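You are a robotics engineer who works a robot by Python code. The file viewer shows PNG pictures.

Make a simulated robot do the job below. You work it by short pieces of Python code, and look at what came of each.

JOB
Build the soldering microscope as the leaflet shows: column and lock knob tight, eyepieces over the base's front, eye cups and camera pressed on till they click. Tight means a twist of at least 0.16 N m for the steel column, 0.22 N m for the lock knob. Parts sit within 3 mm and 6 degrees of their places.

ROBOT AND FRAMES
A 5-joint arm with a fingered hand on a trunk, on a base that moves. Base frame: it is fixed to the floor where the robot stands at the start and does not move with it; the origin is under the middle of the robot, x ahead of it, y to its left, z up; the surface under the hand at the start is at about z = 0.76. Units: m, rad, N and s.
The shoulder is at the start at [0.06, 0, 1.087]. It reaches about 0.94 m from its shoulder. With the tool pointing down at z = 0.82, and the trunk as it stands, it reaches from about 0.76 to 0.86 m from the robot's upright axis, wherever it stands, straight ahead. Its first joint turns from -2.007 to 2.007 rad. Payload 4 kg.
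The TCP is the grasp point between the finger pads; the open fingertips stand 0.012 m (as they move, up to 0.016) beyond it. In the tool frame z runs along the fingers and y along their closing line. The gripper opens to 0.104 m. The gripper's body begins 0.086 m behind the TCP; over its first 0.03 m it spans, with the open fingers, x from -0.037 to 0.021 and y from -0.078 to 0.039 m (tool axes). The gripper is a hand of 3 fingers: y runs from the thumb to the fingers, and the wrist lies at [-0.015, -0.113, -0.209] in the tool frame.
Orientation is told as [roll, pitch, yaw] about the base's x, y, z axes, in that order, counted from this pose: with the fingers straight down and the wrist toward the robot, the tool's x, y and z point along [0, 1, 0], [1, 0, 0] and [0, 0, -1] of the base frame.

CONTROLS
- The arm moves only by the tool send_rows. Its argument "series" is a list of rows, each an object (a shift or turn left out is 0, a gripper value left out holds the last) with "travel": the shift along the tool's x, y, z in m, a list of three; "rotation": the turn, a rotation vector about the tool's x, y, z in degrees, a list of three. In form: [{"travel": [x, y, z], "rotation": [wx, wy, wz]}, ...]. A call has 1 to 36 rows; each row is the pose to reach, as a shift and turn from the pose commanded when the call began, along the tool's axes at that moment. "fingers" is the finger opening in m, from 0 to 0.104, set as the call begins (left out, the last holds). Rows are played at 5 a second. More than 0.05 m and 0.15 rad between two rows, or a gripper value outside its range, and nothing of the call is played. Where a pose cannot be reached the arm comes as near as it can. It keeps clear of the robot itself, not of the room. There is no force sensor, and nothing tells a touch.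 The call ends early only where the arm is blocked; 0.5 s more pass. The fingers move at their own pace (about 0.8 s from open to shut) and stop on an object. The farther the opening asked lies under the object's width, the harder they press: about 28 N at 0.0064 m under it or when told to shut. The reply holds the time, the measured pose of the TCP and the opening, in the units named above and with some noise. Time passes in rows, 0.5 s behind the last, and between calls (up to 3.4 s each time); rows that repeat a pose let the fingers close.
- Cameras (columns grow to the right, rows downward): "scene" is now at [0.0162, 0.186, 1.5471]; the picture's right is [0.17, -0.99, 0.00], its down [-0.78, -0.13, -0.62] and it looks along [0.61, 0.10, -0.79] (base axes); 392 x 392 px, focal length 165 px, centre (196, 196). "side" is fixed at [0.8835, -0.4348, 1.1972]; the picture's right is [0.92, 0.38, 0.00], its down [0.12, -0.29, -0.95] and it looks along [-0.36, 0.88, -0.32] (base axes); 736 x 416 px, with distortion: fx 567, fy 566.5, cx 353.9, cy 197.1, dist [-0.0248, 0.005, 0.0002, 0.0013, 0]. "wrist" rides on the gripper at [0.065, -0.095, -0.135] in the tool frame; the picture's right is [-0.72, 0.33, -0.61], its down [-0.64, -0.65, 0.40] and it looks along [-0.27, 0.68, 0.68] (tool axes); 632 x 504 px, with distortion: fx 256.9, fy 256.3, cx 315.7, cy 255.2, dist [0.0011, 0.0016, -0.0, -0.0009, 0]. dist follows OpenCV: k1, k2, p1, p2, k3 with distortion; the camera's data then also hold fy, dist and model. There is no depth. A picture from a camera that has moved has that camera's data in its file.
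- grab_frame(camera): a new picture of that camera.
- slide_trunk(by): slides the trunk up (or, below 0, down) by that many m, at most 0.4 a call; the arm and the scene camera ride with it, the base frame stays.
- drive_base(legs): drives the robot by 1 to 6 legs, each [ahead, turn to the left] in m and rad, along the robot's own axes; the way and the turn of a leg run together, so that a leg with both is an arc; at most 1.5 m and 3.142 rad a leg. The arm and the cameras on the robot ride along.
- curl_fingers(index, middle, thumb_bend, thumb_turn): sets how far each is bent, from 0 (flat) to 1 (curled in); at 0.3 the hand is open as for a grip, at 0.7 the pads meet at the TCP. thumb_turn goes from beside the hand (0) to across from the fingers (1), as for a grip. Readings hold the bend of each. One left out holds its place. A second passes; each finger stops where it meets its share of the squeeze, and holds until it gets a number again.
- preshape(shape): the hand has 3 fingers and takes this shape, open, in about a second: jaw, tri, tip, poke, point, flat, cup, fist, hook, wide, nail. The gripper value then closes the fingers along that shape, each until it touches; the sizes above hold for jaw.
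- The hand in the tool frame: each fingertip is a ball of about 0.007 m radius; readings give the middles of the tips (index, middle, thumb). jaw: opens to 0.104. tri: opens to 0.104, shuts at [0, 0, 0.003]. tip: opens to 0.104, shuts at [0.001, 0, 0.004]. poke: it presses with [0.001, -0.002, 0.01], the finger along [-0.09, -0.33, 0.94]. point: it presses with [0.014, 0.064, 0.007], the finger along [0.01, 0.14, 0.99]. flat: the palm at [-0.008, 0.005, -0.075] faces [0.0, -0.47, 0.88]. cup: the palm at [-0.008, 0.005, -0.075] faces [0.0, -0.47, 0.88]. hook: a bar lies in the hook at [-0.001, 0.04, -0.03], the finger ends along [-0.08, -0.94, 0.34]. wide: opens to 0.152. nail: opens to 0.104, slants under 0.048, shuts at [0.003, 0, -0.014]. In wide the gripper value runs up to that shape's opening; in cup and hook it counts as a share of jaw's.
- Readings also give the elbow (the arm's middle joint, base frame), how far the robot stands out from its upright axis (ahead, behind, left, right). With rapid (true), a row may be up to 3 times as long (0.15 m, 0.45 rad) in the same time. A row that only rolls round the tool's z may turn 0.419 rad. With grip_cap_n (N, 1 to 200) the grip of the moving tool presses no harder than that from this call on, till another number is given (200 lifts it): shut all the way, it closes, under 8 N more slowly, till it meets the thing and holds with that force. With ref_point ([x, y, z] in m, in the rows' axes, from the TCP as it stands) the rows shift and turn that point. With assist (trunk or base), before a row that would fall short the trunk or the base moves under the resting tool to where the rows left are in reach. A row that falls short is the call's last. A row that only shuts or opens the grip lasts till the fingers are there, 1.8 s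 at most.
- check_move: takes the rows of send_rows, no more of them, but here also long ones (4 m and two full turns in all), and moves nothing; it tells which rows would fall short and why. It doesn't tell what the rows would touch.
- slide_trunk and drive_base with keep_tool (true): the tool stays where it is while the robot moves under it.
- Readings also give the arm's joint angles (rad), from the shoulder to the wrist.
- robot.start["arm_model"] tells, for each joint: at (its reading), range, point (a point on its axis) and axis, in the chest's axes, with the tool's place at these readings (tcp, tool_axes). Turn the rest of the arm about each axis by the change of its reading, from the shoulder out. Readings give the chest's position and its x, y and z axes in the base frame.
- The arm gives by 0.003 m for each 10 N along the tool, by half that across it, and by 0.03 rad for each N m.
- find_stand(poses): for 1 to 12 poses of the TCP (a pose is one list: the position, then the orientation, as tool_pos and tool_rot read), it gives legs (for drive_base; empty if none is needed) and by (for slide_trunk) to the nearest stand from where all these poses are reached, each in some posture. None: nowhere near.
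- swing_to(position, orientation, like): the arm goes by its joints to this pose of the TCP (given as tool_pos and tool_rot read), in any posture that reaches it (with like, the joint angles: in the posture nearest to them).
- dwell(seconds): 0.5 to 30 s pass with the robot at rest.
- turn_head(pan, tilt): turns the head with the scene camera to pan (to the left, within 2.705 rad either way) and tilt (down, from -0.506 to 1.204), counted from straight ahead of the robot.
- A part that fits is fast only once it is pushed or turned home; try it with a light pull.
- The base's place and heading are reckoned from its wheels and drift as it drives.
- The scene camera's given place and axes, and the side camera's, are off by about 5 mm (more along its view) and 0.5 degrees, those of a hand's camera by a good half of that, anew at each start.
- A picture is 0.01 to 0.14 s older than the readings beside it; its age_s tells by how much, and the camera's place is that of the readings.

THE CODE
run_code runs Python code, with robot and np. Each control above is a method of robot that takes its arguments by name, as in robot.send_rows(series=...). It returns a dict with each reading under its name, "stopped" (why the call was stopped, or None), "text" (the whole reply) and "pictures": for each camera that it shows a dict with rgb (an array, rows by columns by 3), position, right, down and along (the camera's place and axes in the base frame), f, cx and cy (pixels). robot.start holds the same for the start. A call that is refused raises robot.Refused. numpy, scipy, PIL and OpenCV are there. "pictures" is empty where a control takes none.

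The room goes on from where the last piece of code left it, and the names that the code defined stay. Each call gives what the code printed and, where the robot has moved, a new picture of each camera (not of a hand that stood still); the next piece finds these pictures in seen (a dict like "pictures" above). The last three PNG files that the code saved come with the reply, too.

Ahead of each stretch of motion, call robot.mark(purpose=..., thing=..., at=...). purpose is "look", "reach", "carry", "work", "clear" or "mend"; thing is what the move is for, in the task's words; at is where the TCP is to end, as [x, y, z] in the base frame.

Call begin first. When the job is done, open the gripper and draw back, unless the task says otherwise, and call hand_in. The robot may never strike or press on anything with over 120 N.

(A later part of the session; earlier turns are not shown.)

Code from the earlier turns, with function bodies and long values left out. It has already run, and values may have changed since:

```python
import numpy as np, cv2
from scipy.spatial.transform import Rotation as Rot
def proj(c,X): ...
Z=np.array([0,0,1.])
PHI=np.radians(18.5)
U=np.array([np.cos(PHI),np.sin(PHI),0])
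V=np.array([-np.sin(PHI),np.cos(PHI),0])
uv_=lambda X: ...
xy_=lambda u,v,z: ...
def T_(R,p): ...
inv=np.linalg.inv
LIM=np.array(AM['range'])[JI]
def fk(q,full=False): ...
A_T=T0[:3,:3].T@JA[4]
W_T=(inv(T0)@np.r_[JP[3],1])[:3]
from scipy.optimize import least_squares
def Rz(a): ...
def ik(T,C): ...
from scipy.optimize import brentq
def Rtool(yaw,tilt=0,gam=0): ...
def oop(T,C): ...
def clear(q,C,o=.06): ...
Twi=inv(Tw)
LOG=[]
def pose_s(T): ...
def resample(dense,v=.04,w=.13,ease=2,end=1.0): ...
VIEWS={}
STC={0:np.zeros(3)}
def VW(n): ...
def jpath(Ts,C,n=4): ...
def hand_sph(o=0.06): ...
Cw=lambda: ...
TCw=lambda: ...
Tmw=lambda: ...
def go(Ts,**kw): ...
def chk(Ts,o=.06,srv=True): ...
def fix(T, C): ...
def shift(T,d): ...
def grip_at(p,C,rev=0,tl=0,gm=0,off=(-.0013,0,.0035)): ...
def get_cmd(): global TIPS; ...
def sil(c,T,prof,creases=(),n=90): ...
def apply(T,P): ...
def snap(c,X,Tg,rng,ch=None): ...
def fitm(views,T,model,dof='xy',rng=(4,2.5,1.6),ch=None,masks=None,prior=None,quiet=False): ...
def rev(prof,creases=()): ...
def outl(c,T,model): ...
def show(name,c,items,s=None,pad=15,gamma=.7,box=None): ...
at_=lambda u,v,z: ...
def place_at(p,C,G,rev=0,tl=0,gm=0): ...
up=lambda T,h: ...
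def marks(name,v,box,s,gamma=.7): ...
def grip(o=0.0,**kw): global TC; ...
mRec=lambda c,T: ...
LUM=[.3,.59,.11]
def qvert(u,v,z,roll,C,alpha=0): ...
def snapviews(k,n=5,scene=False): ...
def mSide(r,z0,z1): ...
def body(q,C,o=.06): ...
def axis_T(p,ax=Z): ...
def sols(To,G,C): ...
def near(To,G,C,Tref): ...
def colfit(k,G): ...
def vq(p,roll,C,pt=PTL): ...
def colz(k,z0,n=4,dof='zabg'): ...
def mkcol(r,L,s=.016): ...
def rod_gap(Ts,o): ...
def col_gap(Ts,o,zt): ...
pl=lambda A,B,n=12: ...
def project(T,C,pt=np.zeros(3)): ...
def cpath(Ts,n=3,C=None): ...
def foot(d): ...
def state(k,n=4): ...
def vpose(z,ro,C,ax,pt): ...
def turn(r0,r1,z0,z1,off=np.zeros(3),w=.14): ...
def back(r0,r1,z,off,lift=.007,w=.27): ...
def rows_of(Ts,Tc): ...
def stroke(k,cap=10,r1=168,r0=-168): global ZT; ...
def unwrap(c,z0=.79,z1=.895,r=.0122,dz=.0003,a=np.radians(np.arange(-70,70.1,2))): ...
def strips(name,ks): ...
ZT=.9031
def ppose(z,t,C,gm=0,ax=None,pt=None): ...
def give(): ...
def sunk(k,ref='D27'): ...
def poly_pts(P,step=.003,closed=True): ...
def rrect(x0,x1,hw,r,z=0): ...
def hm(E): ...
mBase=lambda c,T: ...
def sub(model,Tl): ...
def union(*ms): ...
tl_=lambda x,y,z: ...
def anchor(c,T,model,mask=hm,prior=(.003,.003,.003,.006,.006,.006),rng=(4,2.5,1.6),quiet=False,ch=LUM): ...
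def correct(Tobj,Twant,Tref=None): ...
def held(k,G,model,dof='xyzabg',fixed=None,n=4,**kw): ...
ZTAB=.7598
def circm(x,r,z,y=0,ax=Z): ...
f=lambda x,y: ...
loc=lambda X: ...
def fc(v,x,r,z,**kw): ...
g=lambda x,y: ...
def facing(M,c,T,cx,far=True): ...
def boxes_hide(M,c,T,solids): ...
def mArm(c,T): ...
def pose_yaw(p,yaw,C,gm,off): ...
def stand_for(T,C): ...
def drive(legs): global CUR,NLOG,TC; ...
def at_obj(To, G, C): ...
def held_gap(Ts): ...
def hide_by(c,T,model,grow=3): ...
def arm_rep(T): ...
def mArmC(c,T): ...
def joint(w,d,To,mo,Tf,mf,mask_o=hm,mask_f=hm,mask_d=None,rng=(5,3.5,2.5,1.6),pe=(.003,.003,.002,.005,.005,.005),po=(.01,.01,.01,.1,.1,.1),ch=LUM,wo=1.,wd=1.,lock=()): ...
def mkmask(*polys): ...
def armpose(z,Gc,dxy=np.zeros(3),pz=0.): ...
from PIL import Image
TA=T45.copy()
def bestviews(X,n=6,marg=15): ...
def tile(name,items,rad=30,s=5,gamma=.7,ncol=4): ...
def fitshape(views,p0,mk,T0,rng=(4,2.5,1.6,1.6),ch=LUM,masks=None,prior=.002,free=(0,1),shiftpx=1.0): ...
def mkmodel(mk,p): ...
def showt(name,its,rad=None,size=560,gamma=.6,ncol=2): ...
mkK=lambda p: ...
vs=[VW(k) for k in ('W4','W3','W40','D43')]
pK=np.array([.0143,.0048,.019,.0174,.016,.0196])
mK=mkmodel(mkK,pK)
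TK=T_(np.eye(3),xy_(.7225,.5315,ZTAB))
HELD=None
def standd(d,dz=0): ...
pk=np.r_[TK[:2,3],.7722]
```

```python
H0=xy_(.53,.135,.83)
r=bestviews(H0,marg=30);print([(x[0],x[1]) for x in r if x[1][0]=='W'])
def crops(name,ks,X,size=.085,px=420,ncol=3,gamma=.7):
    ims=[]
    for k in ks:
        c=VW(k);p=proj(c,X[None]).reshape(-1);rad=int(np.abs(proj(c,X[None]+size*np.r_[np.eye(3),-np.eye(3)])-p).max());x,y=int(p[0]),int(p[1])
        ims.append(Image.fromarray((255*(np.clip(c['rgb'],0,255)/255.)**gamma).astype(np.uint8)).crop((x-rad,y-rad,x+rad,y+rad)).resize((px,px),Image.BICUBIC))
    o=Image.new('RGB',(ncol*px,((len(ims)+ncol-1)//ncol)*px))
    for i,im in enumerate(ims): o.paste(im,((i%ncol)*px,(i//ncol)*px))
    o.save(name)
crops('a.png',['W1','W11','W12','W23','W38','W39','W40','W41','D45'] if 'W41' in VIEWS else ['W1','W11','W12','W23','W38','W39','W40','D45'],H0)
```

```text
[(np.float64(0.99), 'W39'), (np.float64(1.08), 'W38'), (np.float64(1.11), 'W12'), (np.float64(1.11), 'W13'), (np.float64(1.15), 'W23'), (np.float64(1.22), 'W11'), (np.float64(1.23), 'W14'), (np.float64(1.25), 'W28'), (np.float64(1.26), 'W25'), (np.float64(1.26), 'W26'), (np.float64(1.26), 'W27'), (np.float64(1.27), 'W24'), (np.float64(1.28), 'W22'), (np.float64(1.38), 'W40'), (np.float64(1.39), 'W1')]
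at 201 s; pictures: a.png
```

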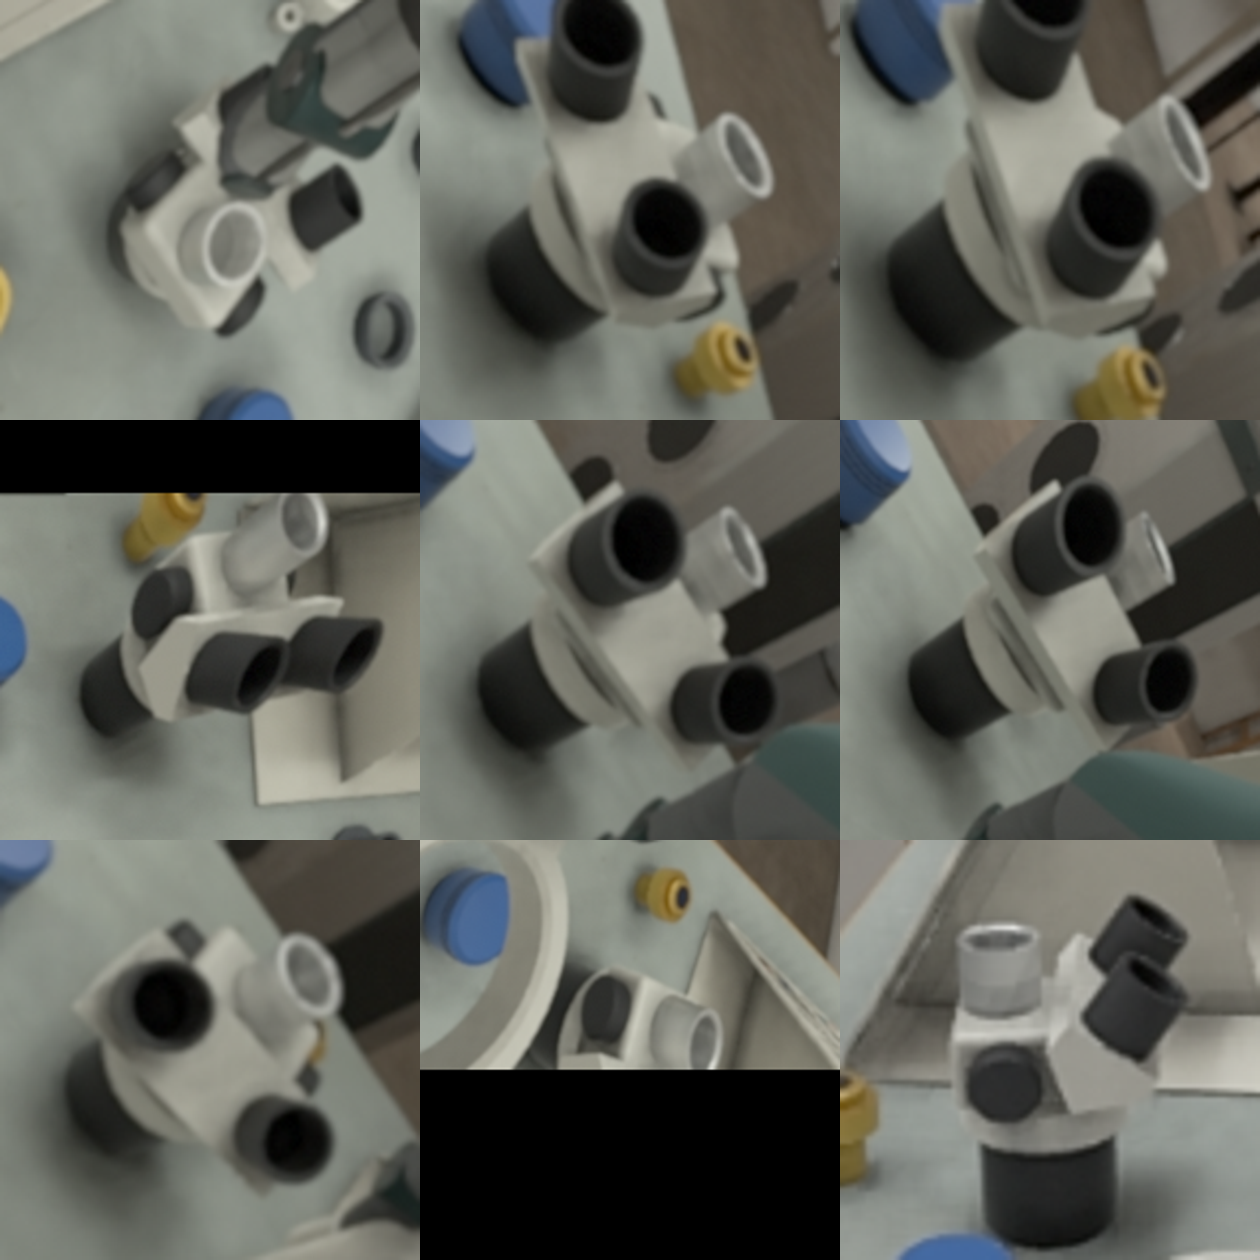

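```python
Ry=lambda a:Rot.from_rotvec([0,a,0]).as_matrix()
HP=dict(rb=.0245,hb=.04,xp=-.014,zp=.117,rpo=.0145,rpi=.0115,xt=.038,yt=.031,zt=.119,al=np.radians(35),rto=.0152,rti=.012,rf=.030,hf=.012)
def hparts(p):
    return dict(bar=np.eye(4),port=T_(np.eye(3),[p['xp'],0,p['zp']]),t1=T_(Ry(p['al']),[p['xt'],p['yt'],p['zt']]),t2=T_(Ry(p['al']),[p['xt'],-p['yt'],p['zt']]))
def hsolid(p,Q):
    """points inside the head (head frame)"""
    Ps=hparts(p);r=np.hypot(Q[...,0],Q[...,1]);z=Q[...,2];e=.0004
    ins=((r<p['rb']-e)&(z>0)&(z<p['hb']))|((r<p['rf']-e)&(z>p['hb']+e)&(z<p['hb']+p['hf']))|((Q[...,0]>-.03)&(Q[...,0]<.02)&(abs(Q[...,1])<.027)&(z>.052)&(z<.087))
    for k,ro,ri,L in (('port',p['rpo'],p['rpi'],.032),('t1',p['rto'],p['rti'],.03),('t2',p['rto'],p['rti'],.03)):
        q=apply(inv(Ps[k]),Q.reshape(-1,3)).reshape(Q.shape);r=np.hypot(q[...,0],q[...,1]);ins|=(r<ro-e)&(r>ri+e)&(q[...,2]<-e)&(q[...,2]>-L)
    q=apply(inv(T_(Ry(p['al']),[p['xt'],0,p['zt']])),Q.reshape(-1,3)).reshape(Q.shape);ins|=(abs(q[...,0])<.021)&(abs(q[...,1])<.05)&(q[...,2]<-.027)&(q[...,2]>-.05)
    return ins
def hsel(c,T,p):
    """list of (part, radius key, z, angle, tangent kind)"""
    Ps=hparts(p);o=apply(inv(T),np.array(c['position']));L=[];A=np.linspace(0,2*np.pi,40,endpoint=False)
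    for k,ro,ri,ln in (('port','rpo','rpi',.022),('t1','rto','rti',.022),('t2','rto','rti',.022),('bar','rb',None,0)):
        oc=apply(inv(Ps[k]),o);az=np.arctan2(oc[1],oc[0]);dd=np.hypot(oc[0],oc[1])
        if ri:
            if oc[2]>0: L+=[(k,ri,0,a,0) for a in A]
            L+=[(k,ro,0,a,0) for a in A if (np.cos(a-az)*dd<p[ro])==(oc[2]>0)]
            zs=np.linspace(-.002,-ln,10)
        else:
            L+=[(k,ro,0,a,0) for a in A if np.cos(a-az)*dd>p[ro]];zs=np.linspace(.003,.032,14)
        if dd>p[ro]*1.5: L+=[(k,ro,z,az+s*np.arccos(p[ro]/dd),1) for z in zs for s in (1,-1)]
    M=hpts(L,p);dr=o-M[:,:3];dr/=np.linalg.norm(dr,axis=1)[:,None]
    hid=hsolid(p,M[:,None,:3]+dr[:,None]*np.arange(.001,.13,.001)[None,:,None]).any(1)
    return [l for l,h in zip(L,hid) if not h]
def hpts(L,p):
    Ps=hparts(p);r=np.array([p[l[1]] for l in L]);z=np.array([l[2] for l in L]);a=np.array([l[3] for l in L]);kd=np.array([l[4] for l in L])[:,None]
    P=np.stack([r*np.cos(a),r*np.sin(a),z],1);t=np.where(kd==0,np.stack([-np.sin(a),np.cos(a),0*a],1),[0,0,1.]);TT=np.array([Ps[l[0]] for l in L])
    return np.c_[np.einsum('nij,nj->ni',TT[:,:3,:3],P)+TT[:,:3,3],np.einsum('nij,nj->ni',TT[:,:3,:3],t)]
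mHead=lambda c,T:hpts(hsel(c,T,HP),HP)
TH=T_(Rz(PHI),xy_(.526,.135,ZTAB))
hk=['W11','W12','W23','W38','W39','W40','W1','W41','D45'];hv=[VW(k) for k in hk]
showt('a.png',[(c,[(TH,mHead)]) for c in hv],size=420,ncol=3)
```

```text
at 201 s; pictures: a.png
```

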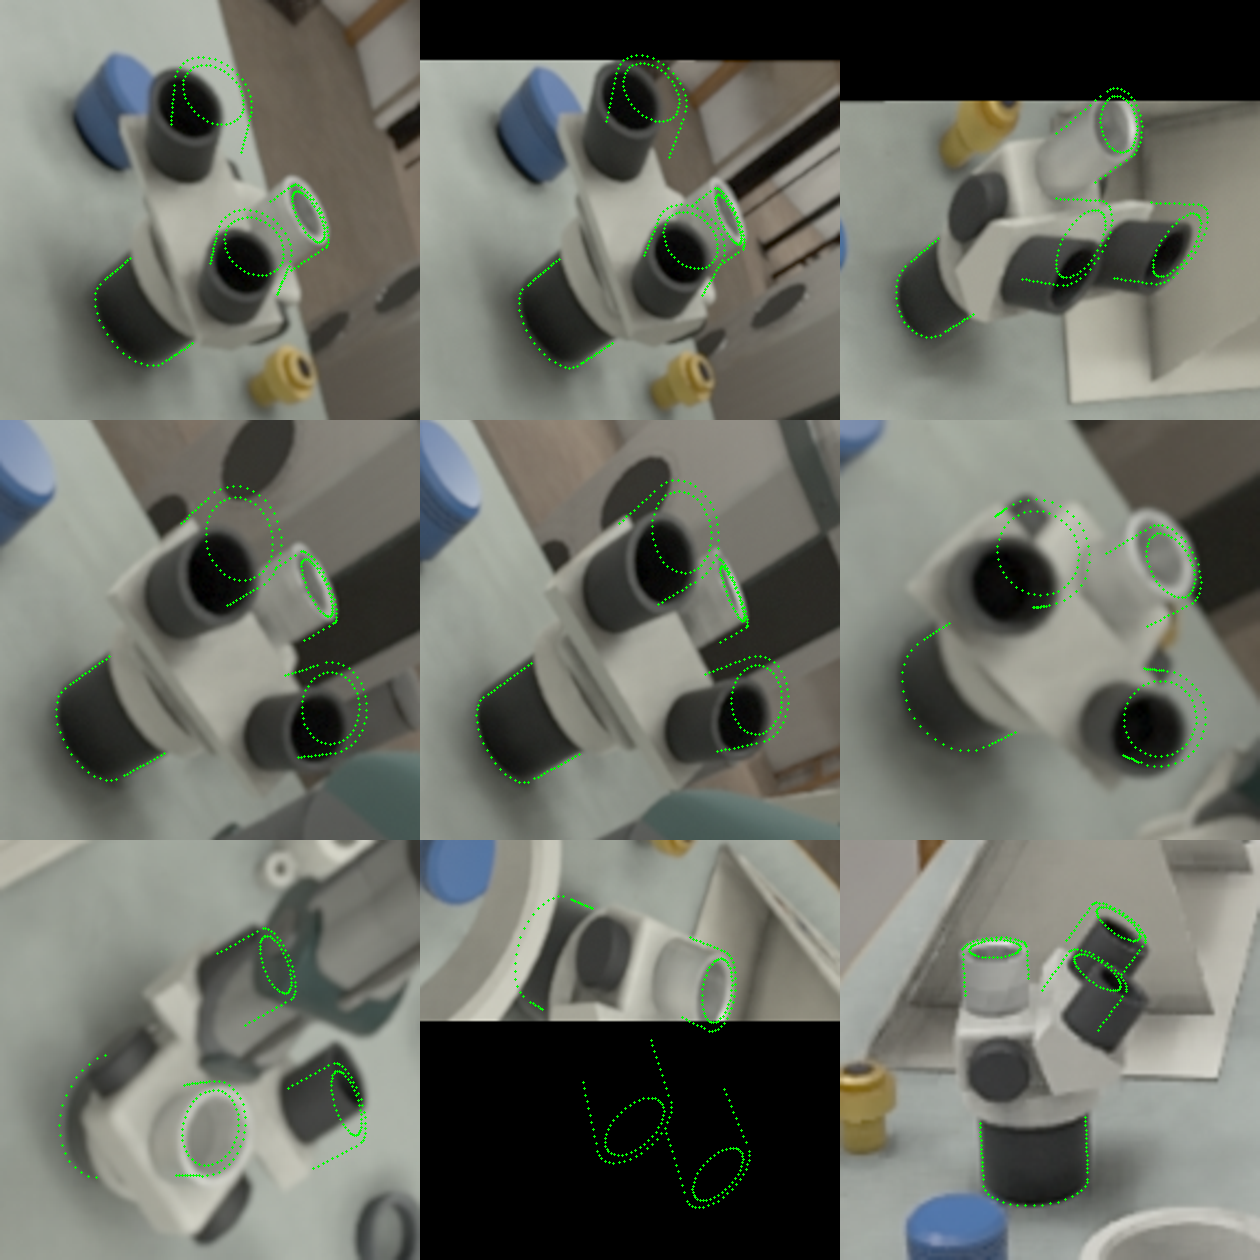

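```python
def tpx(c,items,i,p,size=420,ncol=3):
    a=np.vstack([outl(c,T,m) for T,m in items]);ce=(a.max(0)+a.min(0))/2;r=int((a.max(0)-a.min(0)).max()*.65)+4;x,y=int(ce[0])-r,int(ce[1])-r
    return (np.array(p)-[(i%ncol)*size,(i//ncol)*size])*2*r/size+[x,y]-.5
pk1={0:(240,258),1:(673,255),2:(1172,250),3:(318,725),4:(743,712),8:(1124,927)};pk2={0:(187,103),1:(626,95),2:(1072,283),3:(220,572),4:(663,558),8:(1124,983)}
tt=[]
for pk_ in (pk1,pk2):
    ob=[(hv[i],tpx(hv[i],[(TH,mHead)],i,p)) for i,p in pk_.items()]
    s=least_squares(lambda X:np.concatenate([proj(c,X[None]).reshape(-1)-p for c,p in ob]),H0);tt.append(s.x);print(np.round(uv_(s.x),4),np.round(s.fun,1))
dv=tt[0]-tt[1];yaw=np.arctan2(dv[1],dv[0])-np.pi/2;TH=T_(Rz(yaw),TH[:3,3]);m=apply(inv(TH),(tt[0]+tt[1])/2);print(np.degrees(yaw-PHI),m,np.linalg.norm(dv)/2)
HP.update(xt=m[0],zt=m[2],yt=np.linalg.norm(dv)/2)
def fithead(views,TH,keys,rng=(4,3,2,1.6),masks=None,dof=(0,1,5),sp=1.0):
    p=dict(HP);n=len(keys);Bm=np.stack([U,V,Z],1);x=np.r_[[p[k] for k in keys],np.zeros(len(dof)),np.zeros(3*len(views))];x0=x.copy();m=n+len(dof)
    def un(x):
        d6=np.zeros(6);d6[list(dof)]=x[n:m];return {**p,**dict(zip(keys,x[:n]))},T_(Rot.from_rotvec(Bm@d6[3:]).as_matrix()@TH[:3,:3],TH[:3,3]+Bm@d6[:3])
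    for rg in rng:
        pp,T=un(x);dat=[]
        for j,c in enumerate(views):
            Tj=shift(T,x[m+3*j:m+3*j+3]);L=hsel(c,Tj,pp);M=hpts(L,pp);E,nn,ok,w=snap(c,apply(Tj,M[:,:3]),M[:,3:]@T[:3,:3].T,rg,LUM)
            if masks and masks[j] is not None: ok&=masks[j](E)
            dat.append(([l for l,o in zip(L,ok) if o],E[ok],nn[ok],np.sqrt(np.minimum(w/np.median(w[ok]),1))[ok]))
        def f(x):
            pp,T=un(x);r=[w*((proj(c,apply(shift(T,x[m+3*j:m+3*j+3]),hpts(L,pp)[:,:3]))-E)*nn).sum(1) for j,(c,(L,E,nn,w)) in enumerate(zip(views,dat))]
            return np.concatenate(r+[(x[:n]-x0[:n])/np.array([.1 if k=='al' else .005 for k in keys]),x[m:]/(.0007*sp)])
        s=least_squares(f,x,loss='soft_l1',f_scale=.3,x_scale=1e-3,max_nfev=15);x=s.x
    pp,T=un(x);print({k:round(1000*pp[k],1) if k!='al' else round(np.degrees(pp[k]),1) for k in keys},'uvz',np.round(uv_(T[:3,3]),4),'yaw %.1f'%np.degrees(np.arctan2(*uv_(T[:3,0])[[1,0]])),'res %.2f'%np.median(abs(s.fun)));print(np.round(1000*x[m:].reshape(-1,3),1).tolist())
    return pp,T,x[m:].reshape(-1,3)
hk=['W11','W12','W23','W38','W39','W40','D45'];hv=[VW(k) for k in hk]
pp,TH,sh=fithead(hv,TH,['rb','xp','zp','rpo','rpi','xt','yt','zt','al','rto','rti']);HP.update(pp)
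showt('a.png',[(c,[(shift(TH,s_),mHead)]) for c,s_ in zip(hv,sh)],size=420,ncol=3)
```

```text
[0.5655 0.1685 0.8732] [ 1.8  0.2  3.5 -1.1 -2.4  3.1  0.5 -0.6  0.6  1.5 -0.4  1.9]
[0.5751 0.1073 0.8725] [-0.9 -1.3 -0.1  0.4  0.8 -1.5 -0.6 -0.8 -0.   1.4  0.   0.3]
8.9925701398137 [ 0.0442 -0.0041  0.1131] 0.03096873882104898
{'rb': np.float64(25.5), 'xp': np.float64(-15.1), 'zp': np.float64(116.2), 'rpo': np.float64(15.1), 'rpi': np.float64(14.5), 'xt': np.float64(43.7), 'yt': np.float64(31.1), 'zt': np.float64(111.2), 'al': np.float64(33.6), 'rto': np.float64(14.3), 'rti': np.float64(13.1)} uvz [0.5256 0.1333 0.7598] yaw 7.5 res 0.29
[[0.1, -0.9, 0.5], [0.4, -1.2, 2.1], [-0.2, 2.8, 0.0], [-1.2, 1.0, 0.6], [-0.2, -0.0, 1.4], [0.4, -0.9, 0.4], [0.1, 1.9, 0.3]]
at 201 s; pictures: a.png
```

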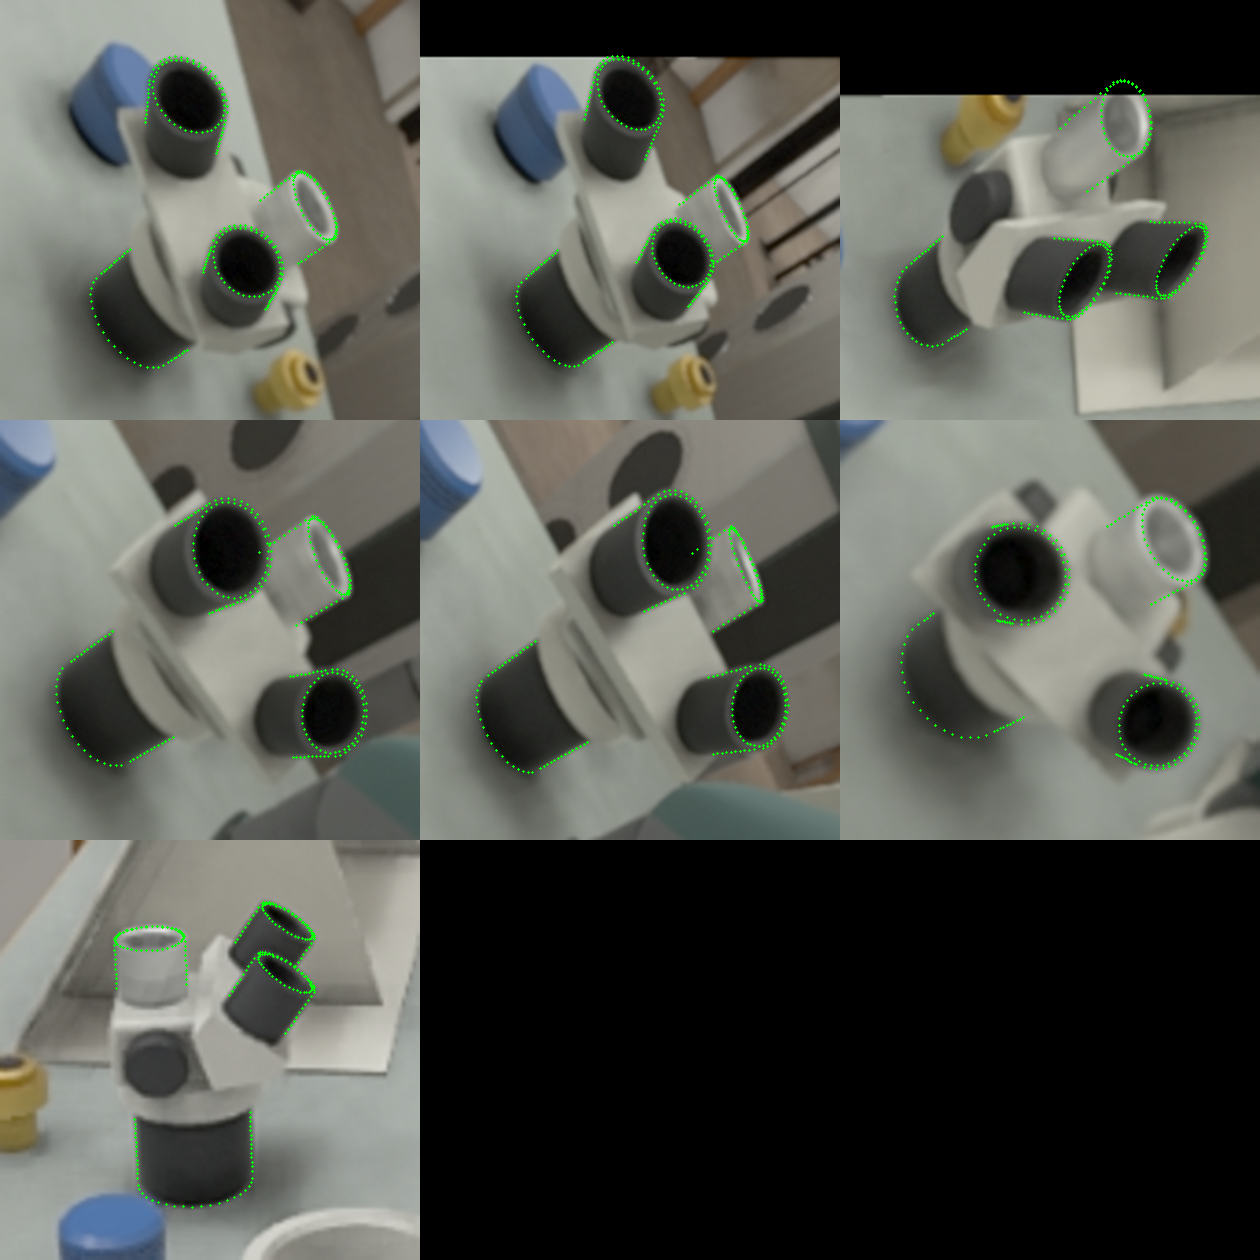

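```python
HP.update(rpi=.012,rti=.0122,rb=.0252,rpo=.015,rto=.0143,al=np.radians(35))
def boxm(x0,x1,y0,y1,z0,z1,n=25):
    c=np.array([[x,y,z] for x in (x0,x1) for y in (y0,y1) for z in (z0,z1)]);o=[]
    for i in range(8):
        for j in range(i):
            if (c[i]!=c[j]).sum()==1:
                t=(c[i]-c[j])/np.linalg.norm(c[i]-c[j]);o+=[np.r_[c[j]+(c[i]-c[j])*s,t] for s in np.linspace(0,1,n)]
    return np.array(o)
def tfm(M,T): return np.c_[apply(T,M[:,:3]),M[:,3:]@T[:3,:3].T]
TBk=T_(Ry(HP['al']),[HP['xt'],0,HP['zt']])
blk=lambda c,T:tfm(boxm(-.02,.02,-.048,.048,-.052,-.026),TBk)
bod=lambda c,T:boxm(-.031,.02,-.027,.027,.052,.088)
sel=[2,3,6,0]
showt('a.png',[(hv[i],[(shift(TH,sh[i]),mHead),(shift(TH,sh[i]),blk),(shift(TH,sh[i]),bod)]) for i in sel],size=660,ncol=2)
```

```text
at 201 s; pictures: a.png
```

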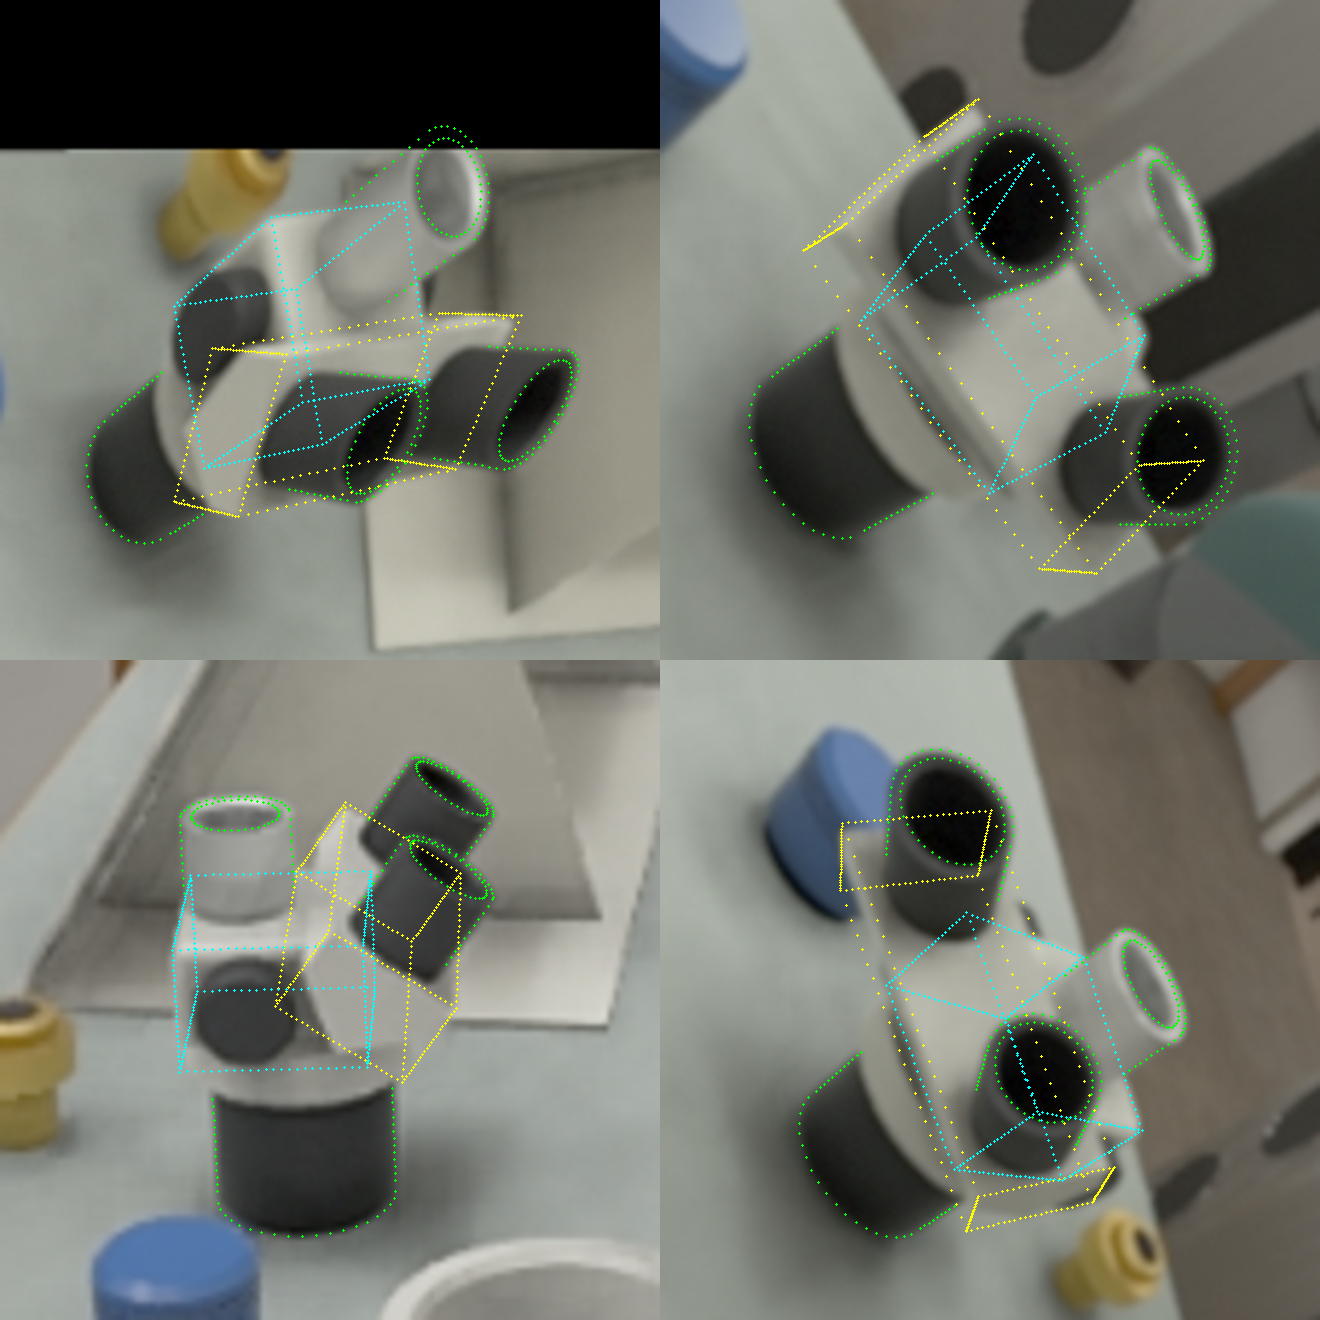

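```python
print(np.round(LIM,2),A_T,W_T)
RING=apply(TA,[.105,0,.02]);print(np.round(uv_(RING),4))
THF=T_(Rz(PHI+np.radians(182.3)),np.r_[RING[:2],RING[2]-.04])
pg=np.array([HP['xp'],0,.107])
def headplan(d1,gm=0):
    C1=standd(d1);out=[]
    for tl in (-.3,-.25,-.2,-.15,.15,.2,.25,.3):
        T=grip_at(apply(TH,pg),C1,1,tl,gm);q,e=ik(T,C1);Gh=inv(T)@TH;T2=THF@inv(Gh)
        try: d2=brentq(lambda d:oop(T2,standd(d)),-.4,.6)
        except ValueError: continue
        q2,_=ik(T2,standd(d2));th=inv(TH)@T
        print('d1 %.2f tl %.2f roll %.2f -> d2 %.3f'%(d1,tl,q[4],d2),'thumb dir %.0f'%np.degrees(np.arctan2(-th[1,1],-th[0,1])),np.round(q,2),None if q2 is None else np.round(q2,2),np.round(clear(q,C1),3))
for d1 in (.15,.2,.25): headplan(d1)
for d in (.15,.2,.25):
    C=standd(d);print(d,[np.round(1000*clear(ik(grip_at(pk,C,0,0,gm),C)[0],C,.06)[0]) for gm in (0,.1,.15)],np.round(ik(grip_at(pk,C,0,0,.1),C)[0],2))
```

```text
[[-1.95  1.95]
 [-0.31  2.71]
 [ 0.03  2.57]
 [-2.01  2.01]
 [-3.    3.  ]] [0.     0.6018 0.7986] [-0.0151 -0.1136 -0.2092]
[ 0.6323 -0.1414  0.8798]
d1 0.15 tl -0.30 roll 2.67 -> d2 -0.116 thumb dir 13 [0.82 1.13 1.59 1.13 2.67] [ 0.91  1.09  1.33  0.02 -0.47] [0.09  0.199]
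d1 0.15 tl -0.25 roll 2.74 -> d2 -0.127 thumb dir 10 [0.81 1.11 1.61 1.1  2.74] [ 0.91  1.11  1.27  0.07 -0.4 ] [0.086 0.202]
d1 0.15 tl -0.20 roll 2.82 -> d2 -0.138 thumb dir 7 [0.81 1.11 1.63 1.08 2.82] [ 0.9   1.13  1.22  0.12 -0.32] [0.082 0.205]
d1 0.15 tl -0.15 roll 2.90 -> d2 -0.150 thumb dir 4 [0.8  1.1  1.64 1.06 2.9 ] [ 0.89  1.15  1.16  0.16 -0.25] [0.078 0.207]
d1 0.15 tl 0.15 roll -2.90 -> d2 -0.221 thumb dir -16 [ 0.75  1.12  1.61  1.07 -2.9 ] [0.84 1.31 0.86 0.32 0.25] [0.058 0.203]
d1 0.15 tl 0.20 roll -2.82 -> d2 -0.231 thumb dir -19 [ 0.74  1.13  1.59  1.09 -2.82] [0.84 1.33 0.82 0.32 0.32] [0.056 0.2  ]
d1 0.15 tl 0.25 roll -2.74 -> d2 -0.241 thumb dir -22 [ 0.74  1.14  1.57  1.11 -2.74] [0.83 1.34 0.8  0.31 0.4 ] [0.055 0.196]
d1 0.15 tl 0.30 roll -2.67 -> d2 -0.249 thumb dir -25 [ 0.73  1.16  1.54  1.14 -2.67] [0.82 1.36 0.78 0.3  0.47] [0.053 0.191]
d1 0.20 tl -0.30 roll 2.67 -> d2 -0.029 thumb dir 7 [0.93 1.08 1.72 1.04 2.67] [ 1.02  0.98  1.57 -0.11 -0.47] [0.097 0.2  ]
d1 0.20 tl -0.25 roll 2.74 -> d2 -0.039 thumb dir 4 [0.92 1.07 1.74 1.02 2.74] [ 1.01  0.99  1.53 -0.07 -0.4 ] [0.093 0.203]
d1 0.20 tl -0.20 roll 2.82 -> d2 -0.049 thumb dir 1 [0.91 1.06 1.76 0.99 2.82] [ 1.    1.01  1.49 -0.03 -0.32] [0.089 0.206]
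d1 0.20 tl -0.15 roll 2.90 -> d2 -0.060 thumb dir -2 [0.9  1.06 1.77 0.98 2.9 ] [ 0.99  1.02  1.45  0.01 -0.25] [0.085 0.207]
d1 0.20 tl 0.15 roll -2.90 -> d2 -0.126 thumb dir -22 [ 0.85  1.07  1.74  0.99 -2.9 ] [0.94 1.11 1.28 0.09 0.25] [0.065 0.201]
d1 0.20 tl 0.20 roll -2.82 -> d2 -0.136 thumb dir -25 [ 0.84  1.08  1.72  1.   -2.82] [0.93 1.12 1.26 0.09 0.32] [0.064 0.197]
d1 0.20 tl 0.25 roll -2.74 -> d2 -0.145 thumb dir -28 [ 0.84  1.1   1.7   1.03 -2.74] [0.93 1.13 1.25 0.07 0.4 ] [0.062 0.193]
d1 0.20 tl 0.30 roll -2.67 -> d2 -0.153 thumb dir -31 [ 0.83  1.11  1.68  1.05 -2.67] [0.92 1.14 1.25 0.05 0.47] [0.062 0.188]
d1 0.25 tl -0.30 roll 2.67 -> d2 0.062 thumb dir -1 [1.05 1.05 1.83 0.97 2.67] [ 1.15  0.91  1.74 -0.21 -0.47] [0.105 0.204]
d1 0.25 tl -0.25 roll 2.74 -> d2 0.053 thumb dir -3 [1.05 1.04 1.85 0.94 2.74] [ 1.14  0.91  1.72 -0.17 -0.4 ] [0.101 0.206]
d1 0.25 tl -0.20 roll 2.82 -> d2 0.043 thumb dir -6 [1.04 1.03 1.86 0.92 2.82] [ 1.13  0.92  1.69 -0.14 -0.32] [0.097 0.208]
d1 0.25 tl -0.15 roll 2.90 -> d2 0.032 thumb dir -9 [1.03 1.02 1.87 0.91 2.9 ] [ 1.12  0.93  1.66 -0.11 -0.25] [0.092 0.209]
d1 0.25 tl 0.15 roll -2.90 -> d2 -0.030 thumb dir -28 [ 0.97  1.04  1.85  0.91 -2.9 ] [ 1.06  0.99  1.55 -0.06  0.25] [0.074 0.2  ]
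d1 0.25 tl 0.20 roll -2.82 -> d2 -0.038 thumb dir -31 [ 0.96  1.05  1.83  0.93 -2.82] [ 1.05  0.99  1.55 -0.07  0.33] [0.07  0.196]
d1 0.25 tl 0.25 roll -2.74 -> d2 -0.047 thumb dir -34 [ 0.95  1.06  1.81  0.95 -2.74] [ 1.05  1.    1.54 -0.09  0.4 ] [0.065 0.191]
d1 0.25 tl 0.30 roll -2.67 -> d2 -0.054 thumb dir -37 [ 0.95  1.08  1.79  0.98 -2.67] [ 1.04  1.01  1.54 -0.11  0.47] [0.06  0.186]
0.15 [np.float64(-18.0), np.float64(-6.0), np.float64(-1.0)] [ 0.23  1.63  0.7   0.26 -0.  ]
0.2 [np.float64(-4.0), np.float64(10.0), np.float64(17.0)] [ 0.25  1.46  1.09  0.05 -0.  ]
0.25 [np.float64(7.0), np.float64(22.0), np.float64(29.0)] [ 0.27  1.37  1.35 -0.12 -0.  ]
at 201 s; pictures: none, as the robot has not moved
```

```python
for d1 in (.3,.34): headplan(d1)
EP=[xy_(.713,.3366,.795),xy_(.8018,.3147,.795)]
others=dict(cup1=xy_(.616,-.0063,.77),cup2=xy_(.7161,.0401,.77),gold=xy_(.4355,.1657,.79),cam=xy_(.5153,.0262,.785))
for d in (.13,.2,.26,.34):
    C=standd(d);print('d',d)
    for i,p in enumerate(EP):
        o=[]
        for rv,tl,gm in ((0,0,0),(0,0,.1),(0,0,.2),(0,.25,.1),(0,-.25,.1),(1,.15,0),(1,.15,.15)):
            q,e=ik(grip_at(p,C,rv,tl,gm),C);o.append(None if q is None else tuple(int(1000*x) for x in clear(q,C,.05)))
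        print('  ep',i,o)
    for k,p in others.items():
        q,e=ik(grip_at(p,C),C);print('  ',k,np.round(q,2),np.round(clear(q,C,.05),3),end='')
    print()
    for s_ in (1,-1):
        To=THF@T_(Ry(HP['al']),[HP['xt'],s_*HP['yt'],HP['zt']])@T_(np.eye(3),[0,0,.01])
        Gd=inv(T_(Rtool(0,0,0),[0,0,0]))
        print('   tube',s_,[(np.round(q,2).tolist(),pose_s(T)[-22:]) for T,q in sols(To,Gd,C)])
```

```text
d1 0.30 tl -0.30 roll 2.67 -> d2 0.156 thumb dir -9 [1.2  1.03 1.91 0.91 2.67] [ 1.29  0.86  1.87 -0.29 -0.47] [0.103 0.21 ]
d1 0.30 tl -0.25 roll 2.74 -> d2 0.147 thumb dir -12 [1.19 1.02 1.92 0.89 2.74] [ 1.28  0.86  1.85 -0.25 -0.4 ] [0.101 0.212]
d1 0.30 tl -0.20 roll 2.82 -> d2 0.137 thumb dir -15 [1.18 1.01 1.94 0.87 2.82] [ 1.27  0.87  1.83 -0.22 -0.32] [0.1   0.213]
d1 0.30 tl -0.15 roll 2.90 -> d2 0.127 thumb dir -18 [1.17 1.   1.95 0.85 2.9 ] [ 1.26  0.87  1.81 -0.2  -0.25] [0.097 0.214]
d1 0.30 tl 0.15 roll -2.90 -> d2 0.069 thumb dir -36 [ 1.11  1.02  1.92  0.86 -2.9 ] [ 1.2   0.9   1.74 -0.17  0.25] [0.071 0.201]
d1 0.30 tl 0.20 roll -2.82 -> d2 0.061 thumb dir -40 [ 1.1   1.03  1.91  0.87 -2.82] [ 1.19  0.91  1.74 -0.18  0.33] [0.066 0.196]
d1 0.30 tl 0.25 roll -2.74 -> d2 0.053 thumb dir -42 [ 1.09  1.04  1.89  0.9  -2.74] [ 1.19  0.92  1.75 -0.21  0.4 ] [0.062 0.191]
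d1 0.30 tl 0.30 roll -2.67 -> d2 0.046 thumb dir -45 [ 1.09  1.06  1.87  0.92 -2.67] [ 1.18  0.92  1.75 -0.23  0.48] [0.058 0.186]
d1 0.34 tl -0.30 roll 2.67 -> d2 0.233 thumb dir -17 [1.33 1.02 1.95 0.88 2.67] [ 1.43  0.84  1.93 -0.32 -0.47] [0.099 0.218]
d1 0.34 tl -0.25 roll 2.74 -> d2 0.224 thumb dir -19 [1.32 1.01 1.97 0.85 2.74] [ 1.42  0.84  1.91 -0.29 -0.4 ] [0.097 0.219]
d1 0.34 tl -0.20 roll 2.82 -> d2 0.215 thumb dir -22 [1.31 1.   1.98 0.83 2.82] [ 1.4   0.84  1.89 -0.26 -0.32] [0.095 0.22 ]
d1 0.34 tl -0.15 roll 2.90 -> d2 0.206 thumb dir -25 [1.3  0.99 1.99 0.82 2.9 ] [ 1.39  0.84  1.88 -0.24 -0.25] [0.091 0.219]
d1 0.34 tl 0.15 roll -2.90 -> d2 0.149 thumb dir -44 [ 1.24  1.01  1.97  0.83 -2.9 ] [ 1.33  0.86  1.85 -0.23  0.25] [0.067 0.204]
d1 0.34 tl 0.20 roll -2.82 -> d2 0.141 thumb dir -47 [ 1.23  1.02  1.95  0.84 -2.82] [ 1.32  0.87  1.85 -0.25  0.33] [0.064 0.199]
d1 0.34 tl 0.25 roll -2.74 -> d2 0.134 thumb dir -50 [ 1.22  1.03  1.93  0.86 -2.74] [ 1.31  0.87  1.86 -0.28  0.4 ] [0.061 0.194]
d1 0.34 tl 0.30 roll -2.67 -> d2 0.127 thumb dir -53 [ 1.21  1.05  1.91  0.89 -2.67] [ 1.3   0.88  1.87 -0.31  0.48] [0.058 0.188]
d 0.13
  ep 0 [(-9, 105), (10, 101), (29, 98), (-4, 48), (0, 113), None, None]
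  ep 1 [(37, 16), (44, 12), (46, 9), (39, -102), (40, 22), None, None]
   cup1 [ 1.08  1.27  1.79 -0.57  0.  ] [ 0.186 -0.067]   cup2 [ 0.96  1.35  1.46 -0.32  0.  ] [ 0.158 -0.083]   gold [ 0.7   1.27  2.35 -1.12 -0.  ] [0.062 0.353]   cam [ 1.07  1.22  2.13 -0.86  0.  ] [0.163 0.04 ]
   tube 1 [([1.43, 0.92, 2.15, -0.98, 0.63], 'py [ 31.9 -15.2 -64.9]'), ([1.38, 0.87, 1.64, 0.67, 2.56], 'py [ -1.6  35.  179.5]')]
   tube -1 [([1.33, 0.94, 2.25, -1.16, 0.54], 'py [ 29.2 -20.3 -55.9]'), ([1.27, 0.81, 1.78, 0.59, 2.66], '[  -1.3   35.  -179.9]')]
d 0.2
  ep 0 [(-4, 105), (15, 101), (35, 97), (0, -6), (5, 111), None, None]
  ep 1 [(54, 16), (71, 12), (82, 8), (57, -155), (63, 21), None, None]
   cup1 [ 1.21  1.26  1.89 -0.66  0.  ] [ 0.178 -0.152]   cup2 [ 1.06  1.31  1.61 -0.43  0.  ] [ 0.147 -0.154]   gold [ 0.87  1.35  2.44 -1.3   0.  ] [0.068 0.261]   cam [ 1.23  1.23  2.21 -0.95  0.  ] [ 0.149 -0.068]
   tube 1 [([1.56, 0.88, 2.17, -0.87, 0.75], 'py [ 34.3  -7.6 -76.6]'), ([1.51, 0.85, 1.67, 0.66, 2.43], 'py [ -2.1  34.9 178.6]')]
   tube -1 [([1.47, 0.89, 2.29, -1.07, 0.67], 'py [ 32.8 -12.9 -68.6]'), ([1.42, 0.78, 1.84, 0.57, 2.52], 'py [ -1.7  35.  179.3]')]
d 0.26
  ep 0 [(0, 105), (20, 101), (40, 97), (3, -62), (10, 110), (61, 10), (83, 40)]
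  ep 1 [(65, 17), (83, 13), (100, 8), (68, -209), (75, 19), None, None]
   cup1 [ 1.33  1.26  1.95 -0.71  0.  ] [ 0.172 -0.227]   cup2 [ 1.16  1.29  1.72 -0.51  0.  ] [ 0.137 -0.221]   gold [ 1.07  1.43  2.49 -1.43  0.  ] [0.071 0.119]   cam [ 1.39  1.24  2.25 -1.    0.  ] [ 0.136 -0.163]
   tube 1 [([1.67, 0.85, 2.15, -0.72, 0.85], 'py [ 35.   -0.6 -86.8]'), ([1.63, 0.86, 1.67, 0.67, 2.32], 'py [ -2.6  34.9 177.7]')]
   tube -1 [([1.59, 0.85, 2.3, -0.94, 0.78], 'py [ 34.6  -5.6 -79.7]'), ([1.54, 0.77, 1.86, 0.56, 2.4], 'py [ -2.2  34.9 178.4]')]
d 0.34
  ep 0 [(1, 106), (20, 102), (43, 97), (5, -156), (11, 108), (91, 6), (83, 36)]
  ep 1 [(74, -12), (95, 13), (113, 8), (77, -292), (86, 18), None, (127, -54)]
   cup1 [ 1.5   1.26  1.99 -0.75  0.  ] [ 0.154 -0.323]   cup2 [ 1.3   1.27  1.81 -0.59  0.  ] [ 0.125 -0.312]   gold [ 1.42  1.51  2.53 -1.54  0.  ] [ 0.06  -0.102]   cam [ 1.61  1.25  2.27 -1.03  0.  ] [ 0.122 -0.276]
   tube 1 [([1.82, 0.82, 2.08, -0.48, 0.98], '[  34.     8.8 -100.5]'), ([1.79, 0.88, 1.61, 0.71, 2.19], 'py [ -3.6  34.8 176.1]')]
   tube -1 [([1.76, 0.79, 2.26, -0.7, 0.93], 'py [ 34.7   4.8 -94.6]'), ([1.72, 0.78, 1.83, 0.59, 2.25], 'py [ -3.1  34.9 176.9]')]
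at 201 s; pictures: none, as the robot has not moved
```

```python
P,r=hand_sph(.05);print(np.round(P[np.linalg.norm(P,axis=1)>.26],3))
```

```text
[[0.743 0.103 0.896]]
at 201 s; pictures: none, as the robot has not moved
```

```python
import types,dis
def gl(code):
    s={i.argval for i in dis.get_instructions(code) if i.opname in('LOAD_GLOBAL','LOAD_NAME')}
    for c in code.co_consts:
        if isinstance(c,types.CodeType): s|=gl(c)
    return s
mine='Tw Tn Tw2 Tn2 Tt dd Cn P O T1 T2 path To cw E Tcol mC Tc2 a b im Gc dxy Ta Tb TA K0 res r rr tile ks its ims o vs pK TK sh mK pk C T q e H0 Ry HP TH hk hv pk1 pk2 tt ob s dv yaw m pp TBk blk bod sel RING THF pg EP others Gd crops boxm tfm mkK mkmodel showt fitshape w d x y c px rad k n f z gm tl rv i p s_ pk_ d1 dz w42 d42 Tk mHead'.split()
USED={}
for n_,f_ in list(globals().items()):
    if isinstance(f_,types.FunctionType) and f_.__globals__ is globals():
        for g_ in gl(f_.__code__):
            if g_ in globals() and not isinstance(globals()[g_],(types.FunctionType,types.ModuleType)): USED.setdefault(g_,[]).append(n_)
print({k_:v_ for k_,v_ in USED.items() if k_ in mine})
print(sorted(USED))
```

```text
{'Tw': ['hand_sph', 'camat'], 'Tb': ['colfit', 'state'], 'TA': ['loc', 'fc'], 'HP': ['mHead', 'fithead'], 'TBk': ['blk'], 'TH': ['headplan'], 'THF': ['headplan'], 'pg': ['headplan']}
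['AP', 'AX', 'A_T', 'CAL', 'CONS', 'CUR', 'HELD', 'HM', 'HP', 'JA', 'JI', 'JP', 'KEY', 'L1', 'L2', 'LB', 'LC', 'LIM', 'LOG', 'LT', 'LUM', 'NLOG', 'O1', 'O2', 'O3', 'OBS', 'PG', 'PHI', 'PT', 'PTL', 'PTO', 'R0', 'RB', 'Rot', 'STAND', 'STC', 'T0', 'TA', 'TAF', 'TB', 'TBk', 'TC', 'TH', 'THF', 'TOOL', 'Tb', 'Tw', 'Twi', 'U', 'V', 'VIEWS', 'W0', 'WALL', 'W_T', 'Z', 'ZB', 'ZT', 'armsol', 'at', 'dims', 'inv', 'last', 'off', 'pg', 'robot']
at 201 s; pictures: none, as the robot has not moved
```

```python
Tw=inv(Twi);print(np.round(Tw,3))
for d_ in (.15,.21,.26,.34):
    C=standd(d_);print('d',d_)
    print('  knob',[int(1000*clear(ik(grip_at(pk,C,0,0,gm),C)[0],C,.06)[0]) for gm in (0,.1,.15)])
    for i,p in enumerate(EP):
        o=[]
        for rv,tl,gm in ((0,0,0),(0,0,.1),(0,0,.2),(0,.25,.1),(0,-.25,.1),(1,.15,0),(1,.15,.15)):
            q,e=ik(grip_at(p,C,rv,tl,gm),C);o.append(None if q is None else tuple(int(1000*x) for x in clear(q,C,.05)))
        print('  ep',i,o)
    for k,p in others.items():
        q,e=ik(grip_at(p,C),C);print('  ',k,np.round(q,2),np.round(clear(q,C,.05),3),end='')
    print()
```

```text
[[-0.719 -0.64  -0.27   0.065]
 [ 0.325 -0.653  0.684 -0.095]
 [-0.614  0.404  0.678 -0.135]
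 [ 0.     0.     0.     1.   ]]
d 0.15
  knob [-18, -6, -1]
  ep 0 [(-7, 105), (12, 101), (31, 97), (-2, 103), (1, 112), None, None]
  ep 1 [(43, 16), (54, 12), (60, 9), (47, 15), (49, 22), None, None]
   cup1 [ 1.11  1.27  1.82 -0.6   0.  ] [0.14  0.204]   cup2 [ 0.99  1.34  1.51 -0.35  0.  ] [0.143 0.103]   gold [ 0.74  1.29  2.38 -1.17 -0.  ] [0.063 0.336]   cam [ 1.11  1.22  2.16 -0.88  0.  ] [0.118 0.304]
d 0.21
  knob [-1, 12, 19]
  ep 0 [(-3, 105), (16, 101), (36, 97), (0, 103), (6, 111), None, (29, 42)]
  ep 1 [(56, 16), (73, 12), (86, 8), (59, 15), (65, 20), None, None]
   cup1 [ 1.22  1.26  1.9  -0.67  0.  ] [0.135 0.204]   cup2 [ 1.07  1.31  1.63 -0.44  0.  ] [0.142 0.103]   gold [ 0.9   1.36  2.45 -1.32  0.  ] [0.069 0.292]   cam [ 1.26  1.23  2.22 -0.96  0.  ] [0.103 0.305]
d 0.26
  knob [8, 24, 31]
  ep 0 [(0, 105), (20, 101), (40, 97), (3, 104), (10, 110), (61, 10), (83, 40)]
  ep 1 [(65, 17), (83, 13), (100, 8), (68, 16), (75, 19), None, None]
   cup1 [ 1.33  1.26  1.95 -0.71  0.  ] [0.132 0.206]   cup2 [ 1.16  1.29  1.72 -0.51  0.  ] [0.137 0.104]   gold [ 1.07  1.43  2.49 -1.43  0.  ] [0.071 0.267]   cam [ 1.39  1.24  2.25 -1.    0.  ] [0.092 0.307]
d 0.34
  knob [14, 32, 41]
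  ep 0 [(1, 106), (20, 102), (43, 97), (5, 105), (11, 108), (91, 6), (83, 36)]
  ep 1 [(74, 17), (95, 13), (113, 8), (77, 17), (86, 18), None, (127, -54)]
   cup1 [ 1.5   1.26  1.99 -0.75  0.  ] [0.132 0.208]   cup2 [ 1.3   1.27  1.81 -0.59  0.  ] [0.125 0.105]   gold [ 1.42  1.51  2.53 -1.54  0.  ] [0.06  0.263]   cam [ 1.61  1.25  2.27 -1.03  0.  ] [0.08  0.311]
at 201 s; pictures: none, as the robot has not moved
```

```python
Cn=standd(.34)
Th=grip_at(xy_(.71,.515,1.085),Cn,0,0,.1);qh=ik(Th,Cn)[0];print(np.round(qh,2))
print('drive clearance',[np.round(clear(qh,standd(x),.06),3).tolist() for x in np.linspace(0,.34,8)])
A0=TCw();Tpre=Cw()@fk(qh)
dense=jpath([A0,up(A0,.05),up(A0,.11),project(shift(up(A0,.18),-.08*U+.1*V),Cw()),qh],Cw())
path=resample(dense,v=.045,w=.13,ease=2)
chk(path,.08);print([np.round(uv_(T[:3,3]),3).tolist() for T in path[:6]]);print(col_gap(path[:5],.08,ZT),rod_gap(path[:5],.08))
```

```text
[ 0.33  0.41  2.07  0.11 -0.  ]
drive clearance [[0.069, 0.34], [0.052, 0.306], [0.051, 0.272], [0.06, 0.238], [0.059, 0.204], [0.073, 0.171], [0.097, 0.137], [0.125, 0.103]]
rows 16 leaflet 0.050 wall 0.088 oop 0.0001 limit 0.49 q4min 1.15
every row is in reach
[[0.721, -0.134, 0.914], [0.722, -0.135, 0.943], [0.722, -0.134, 0.986], [0.71, -0.114, 1.021], [0.69, -0.086, 1.046], [0.669, -0.053, 1.062]]
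[ 14.  26.  59.  94. 123.] [ 21.  49.  91. 130. 163.]
at 201 s; pictures: scene, wrist, side
```

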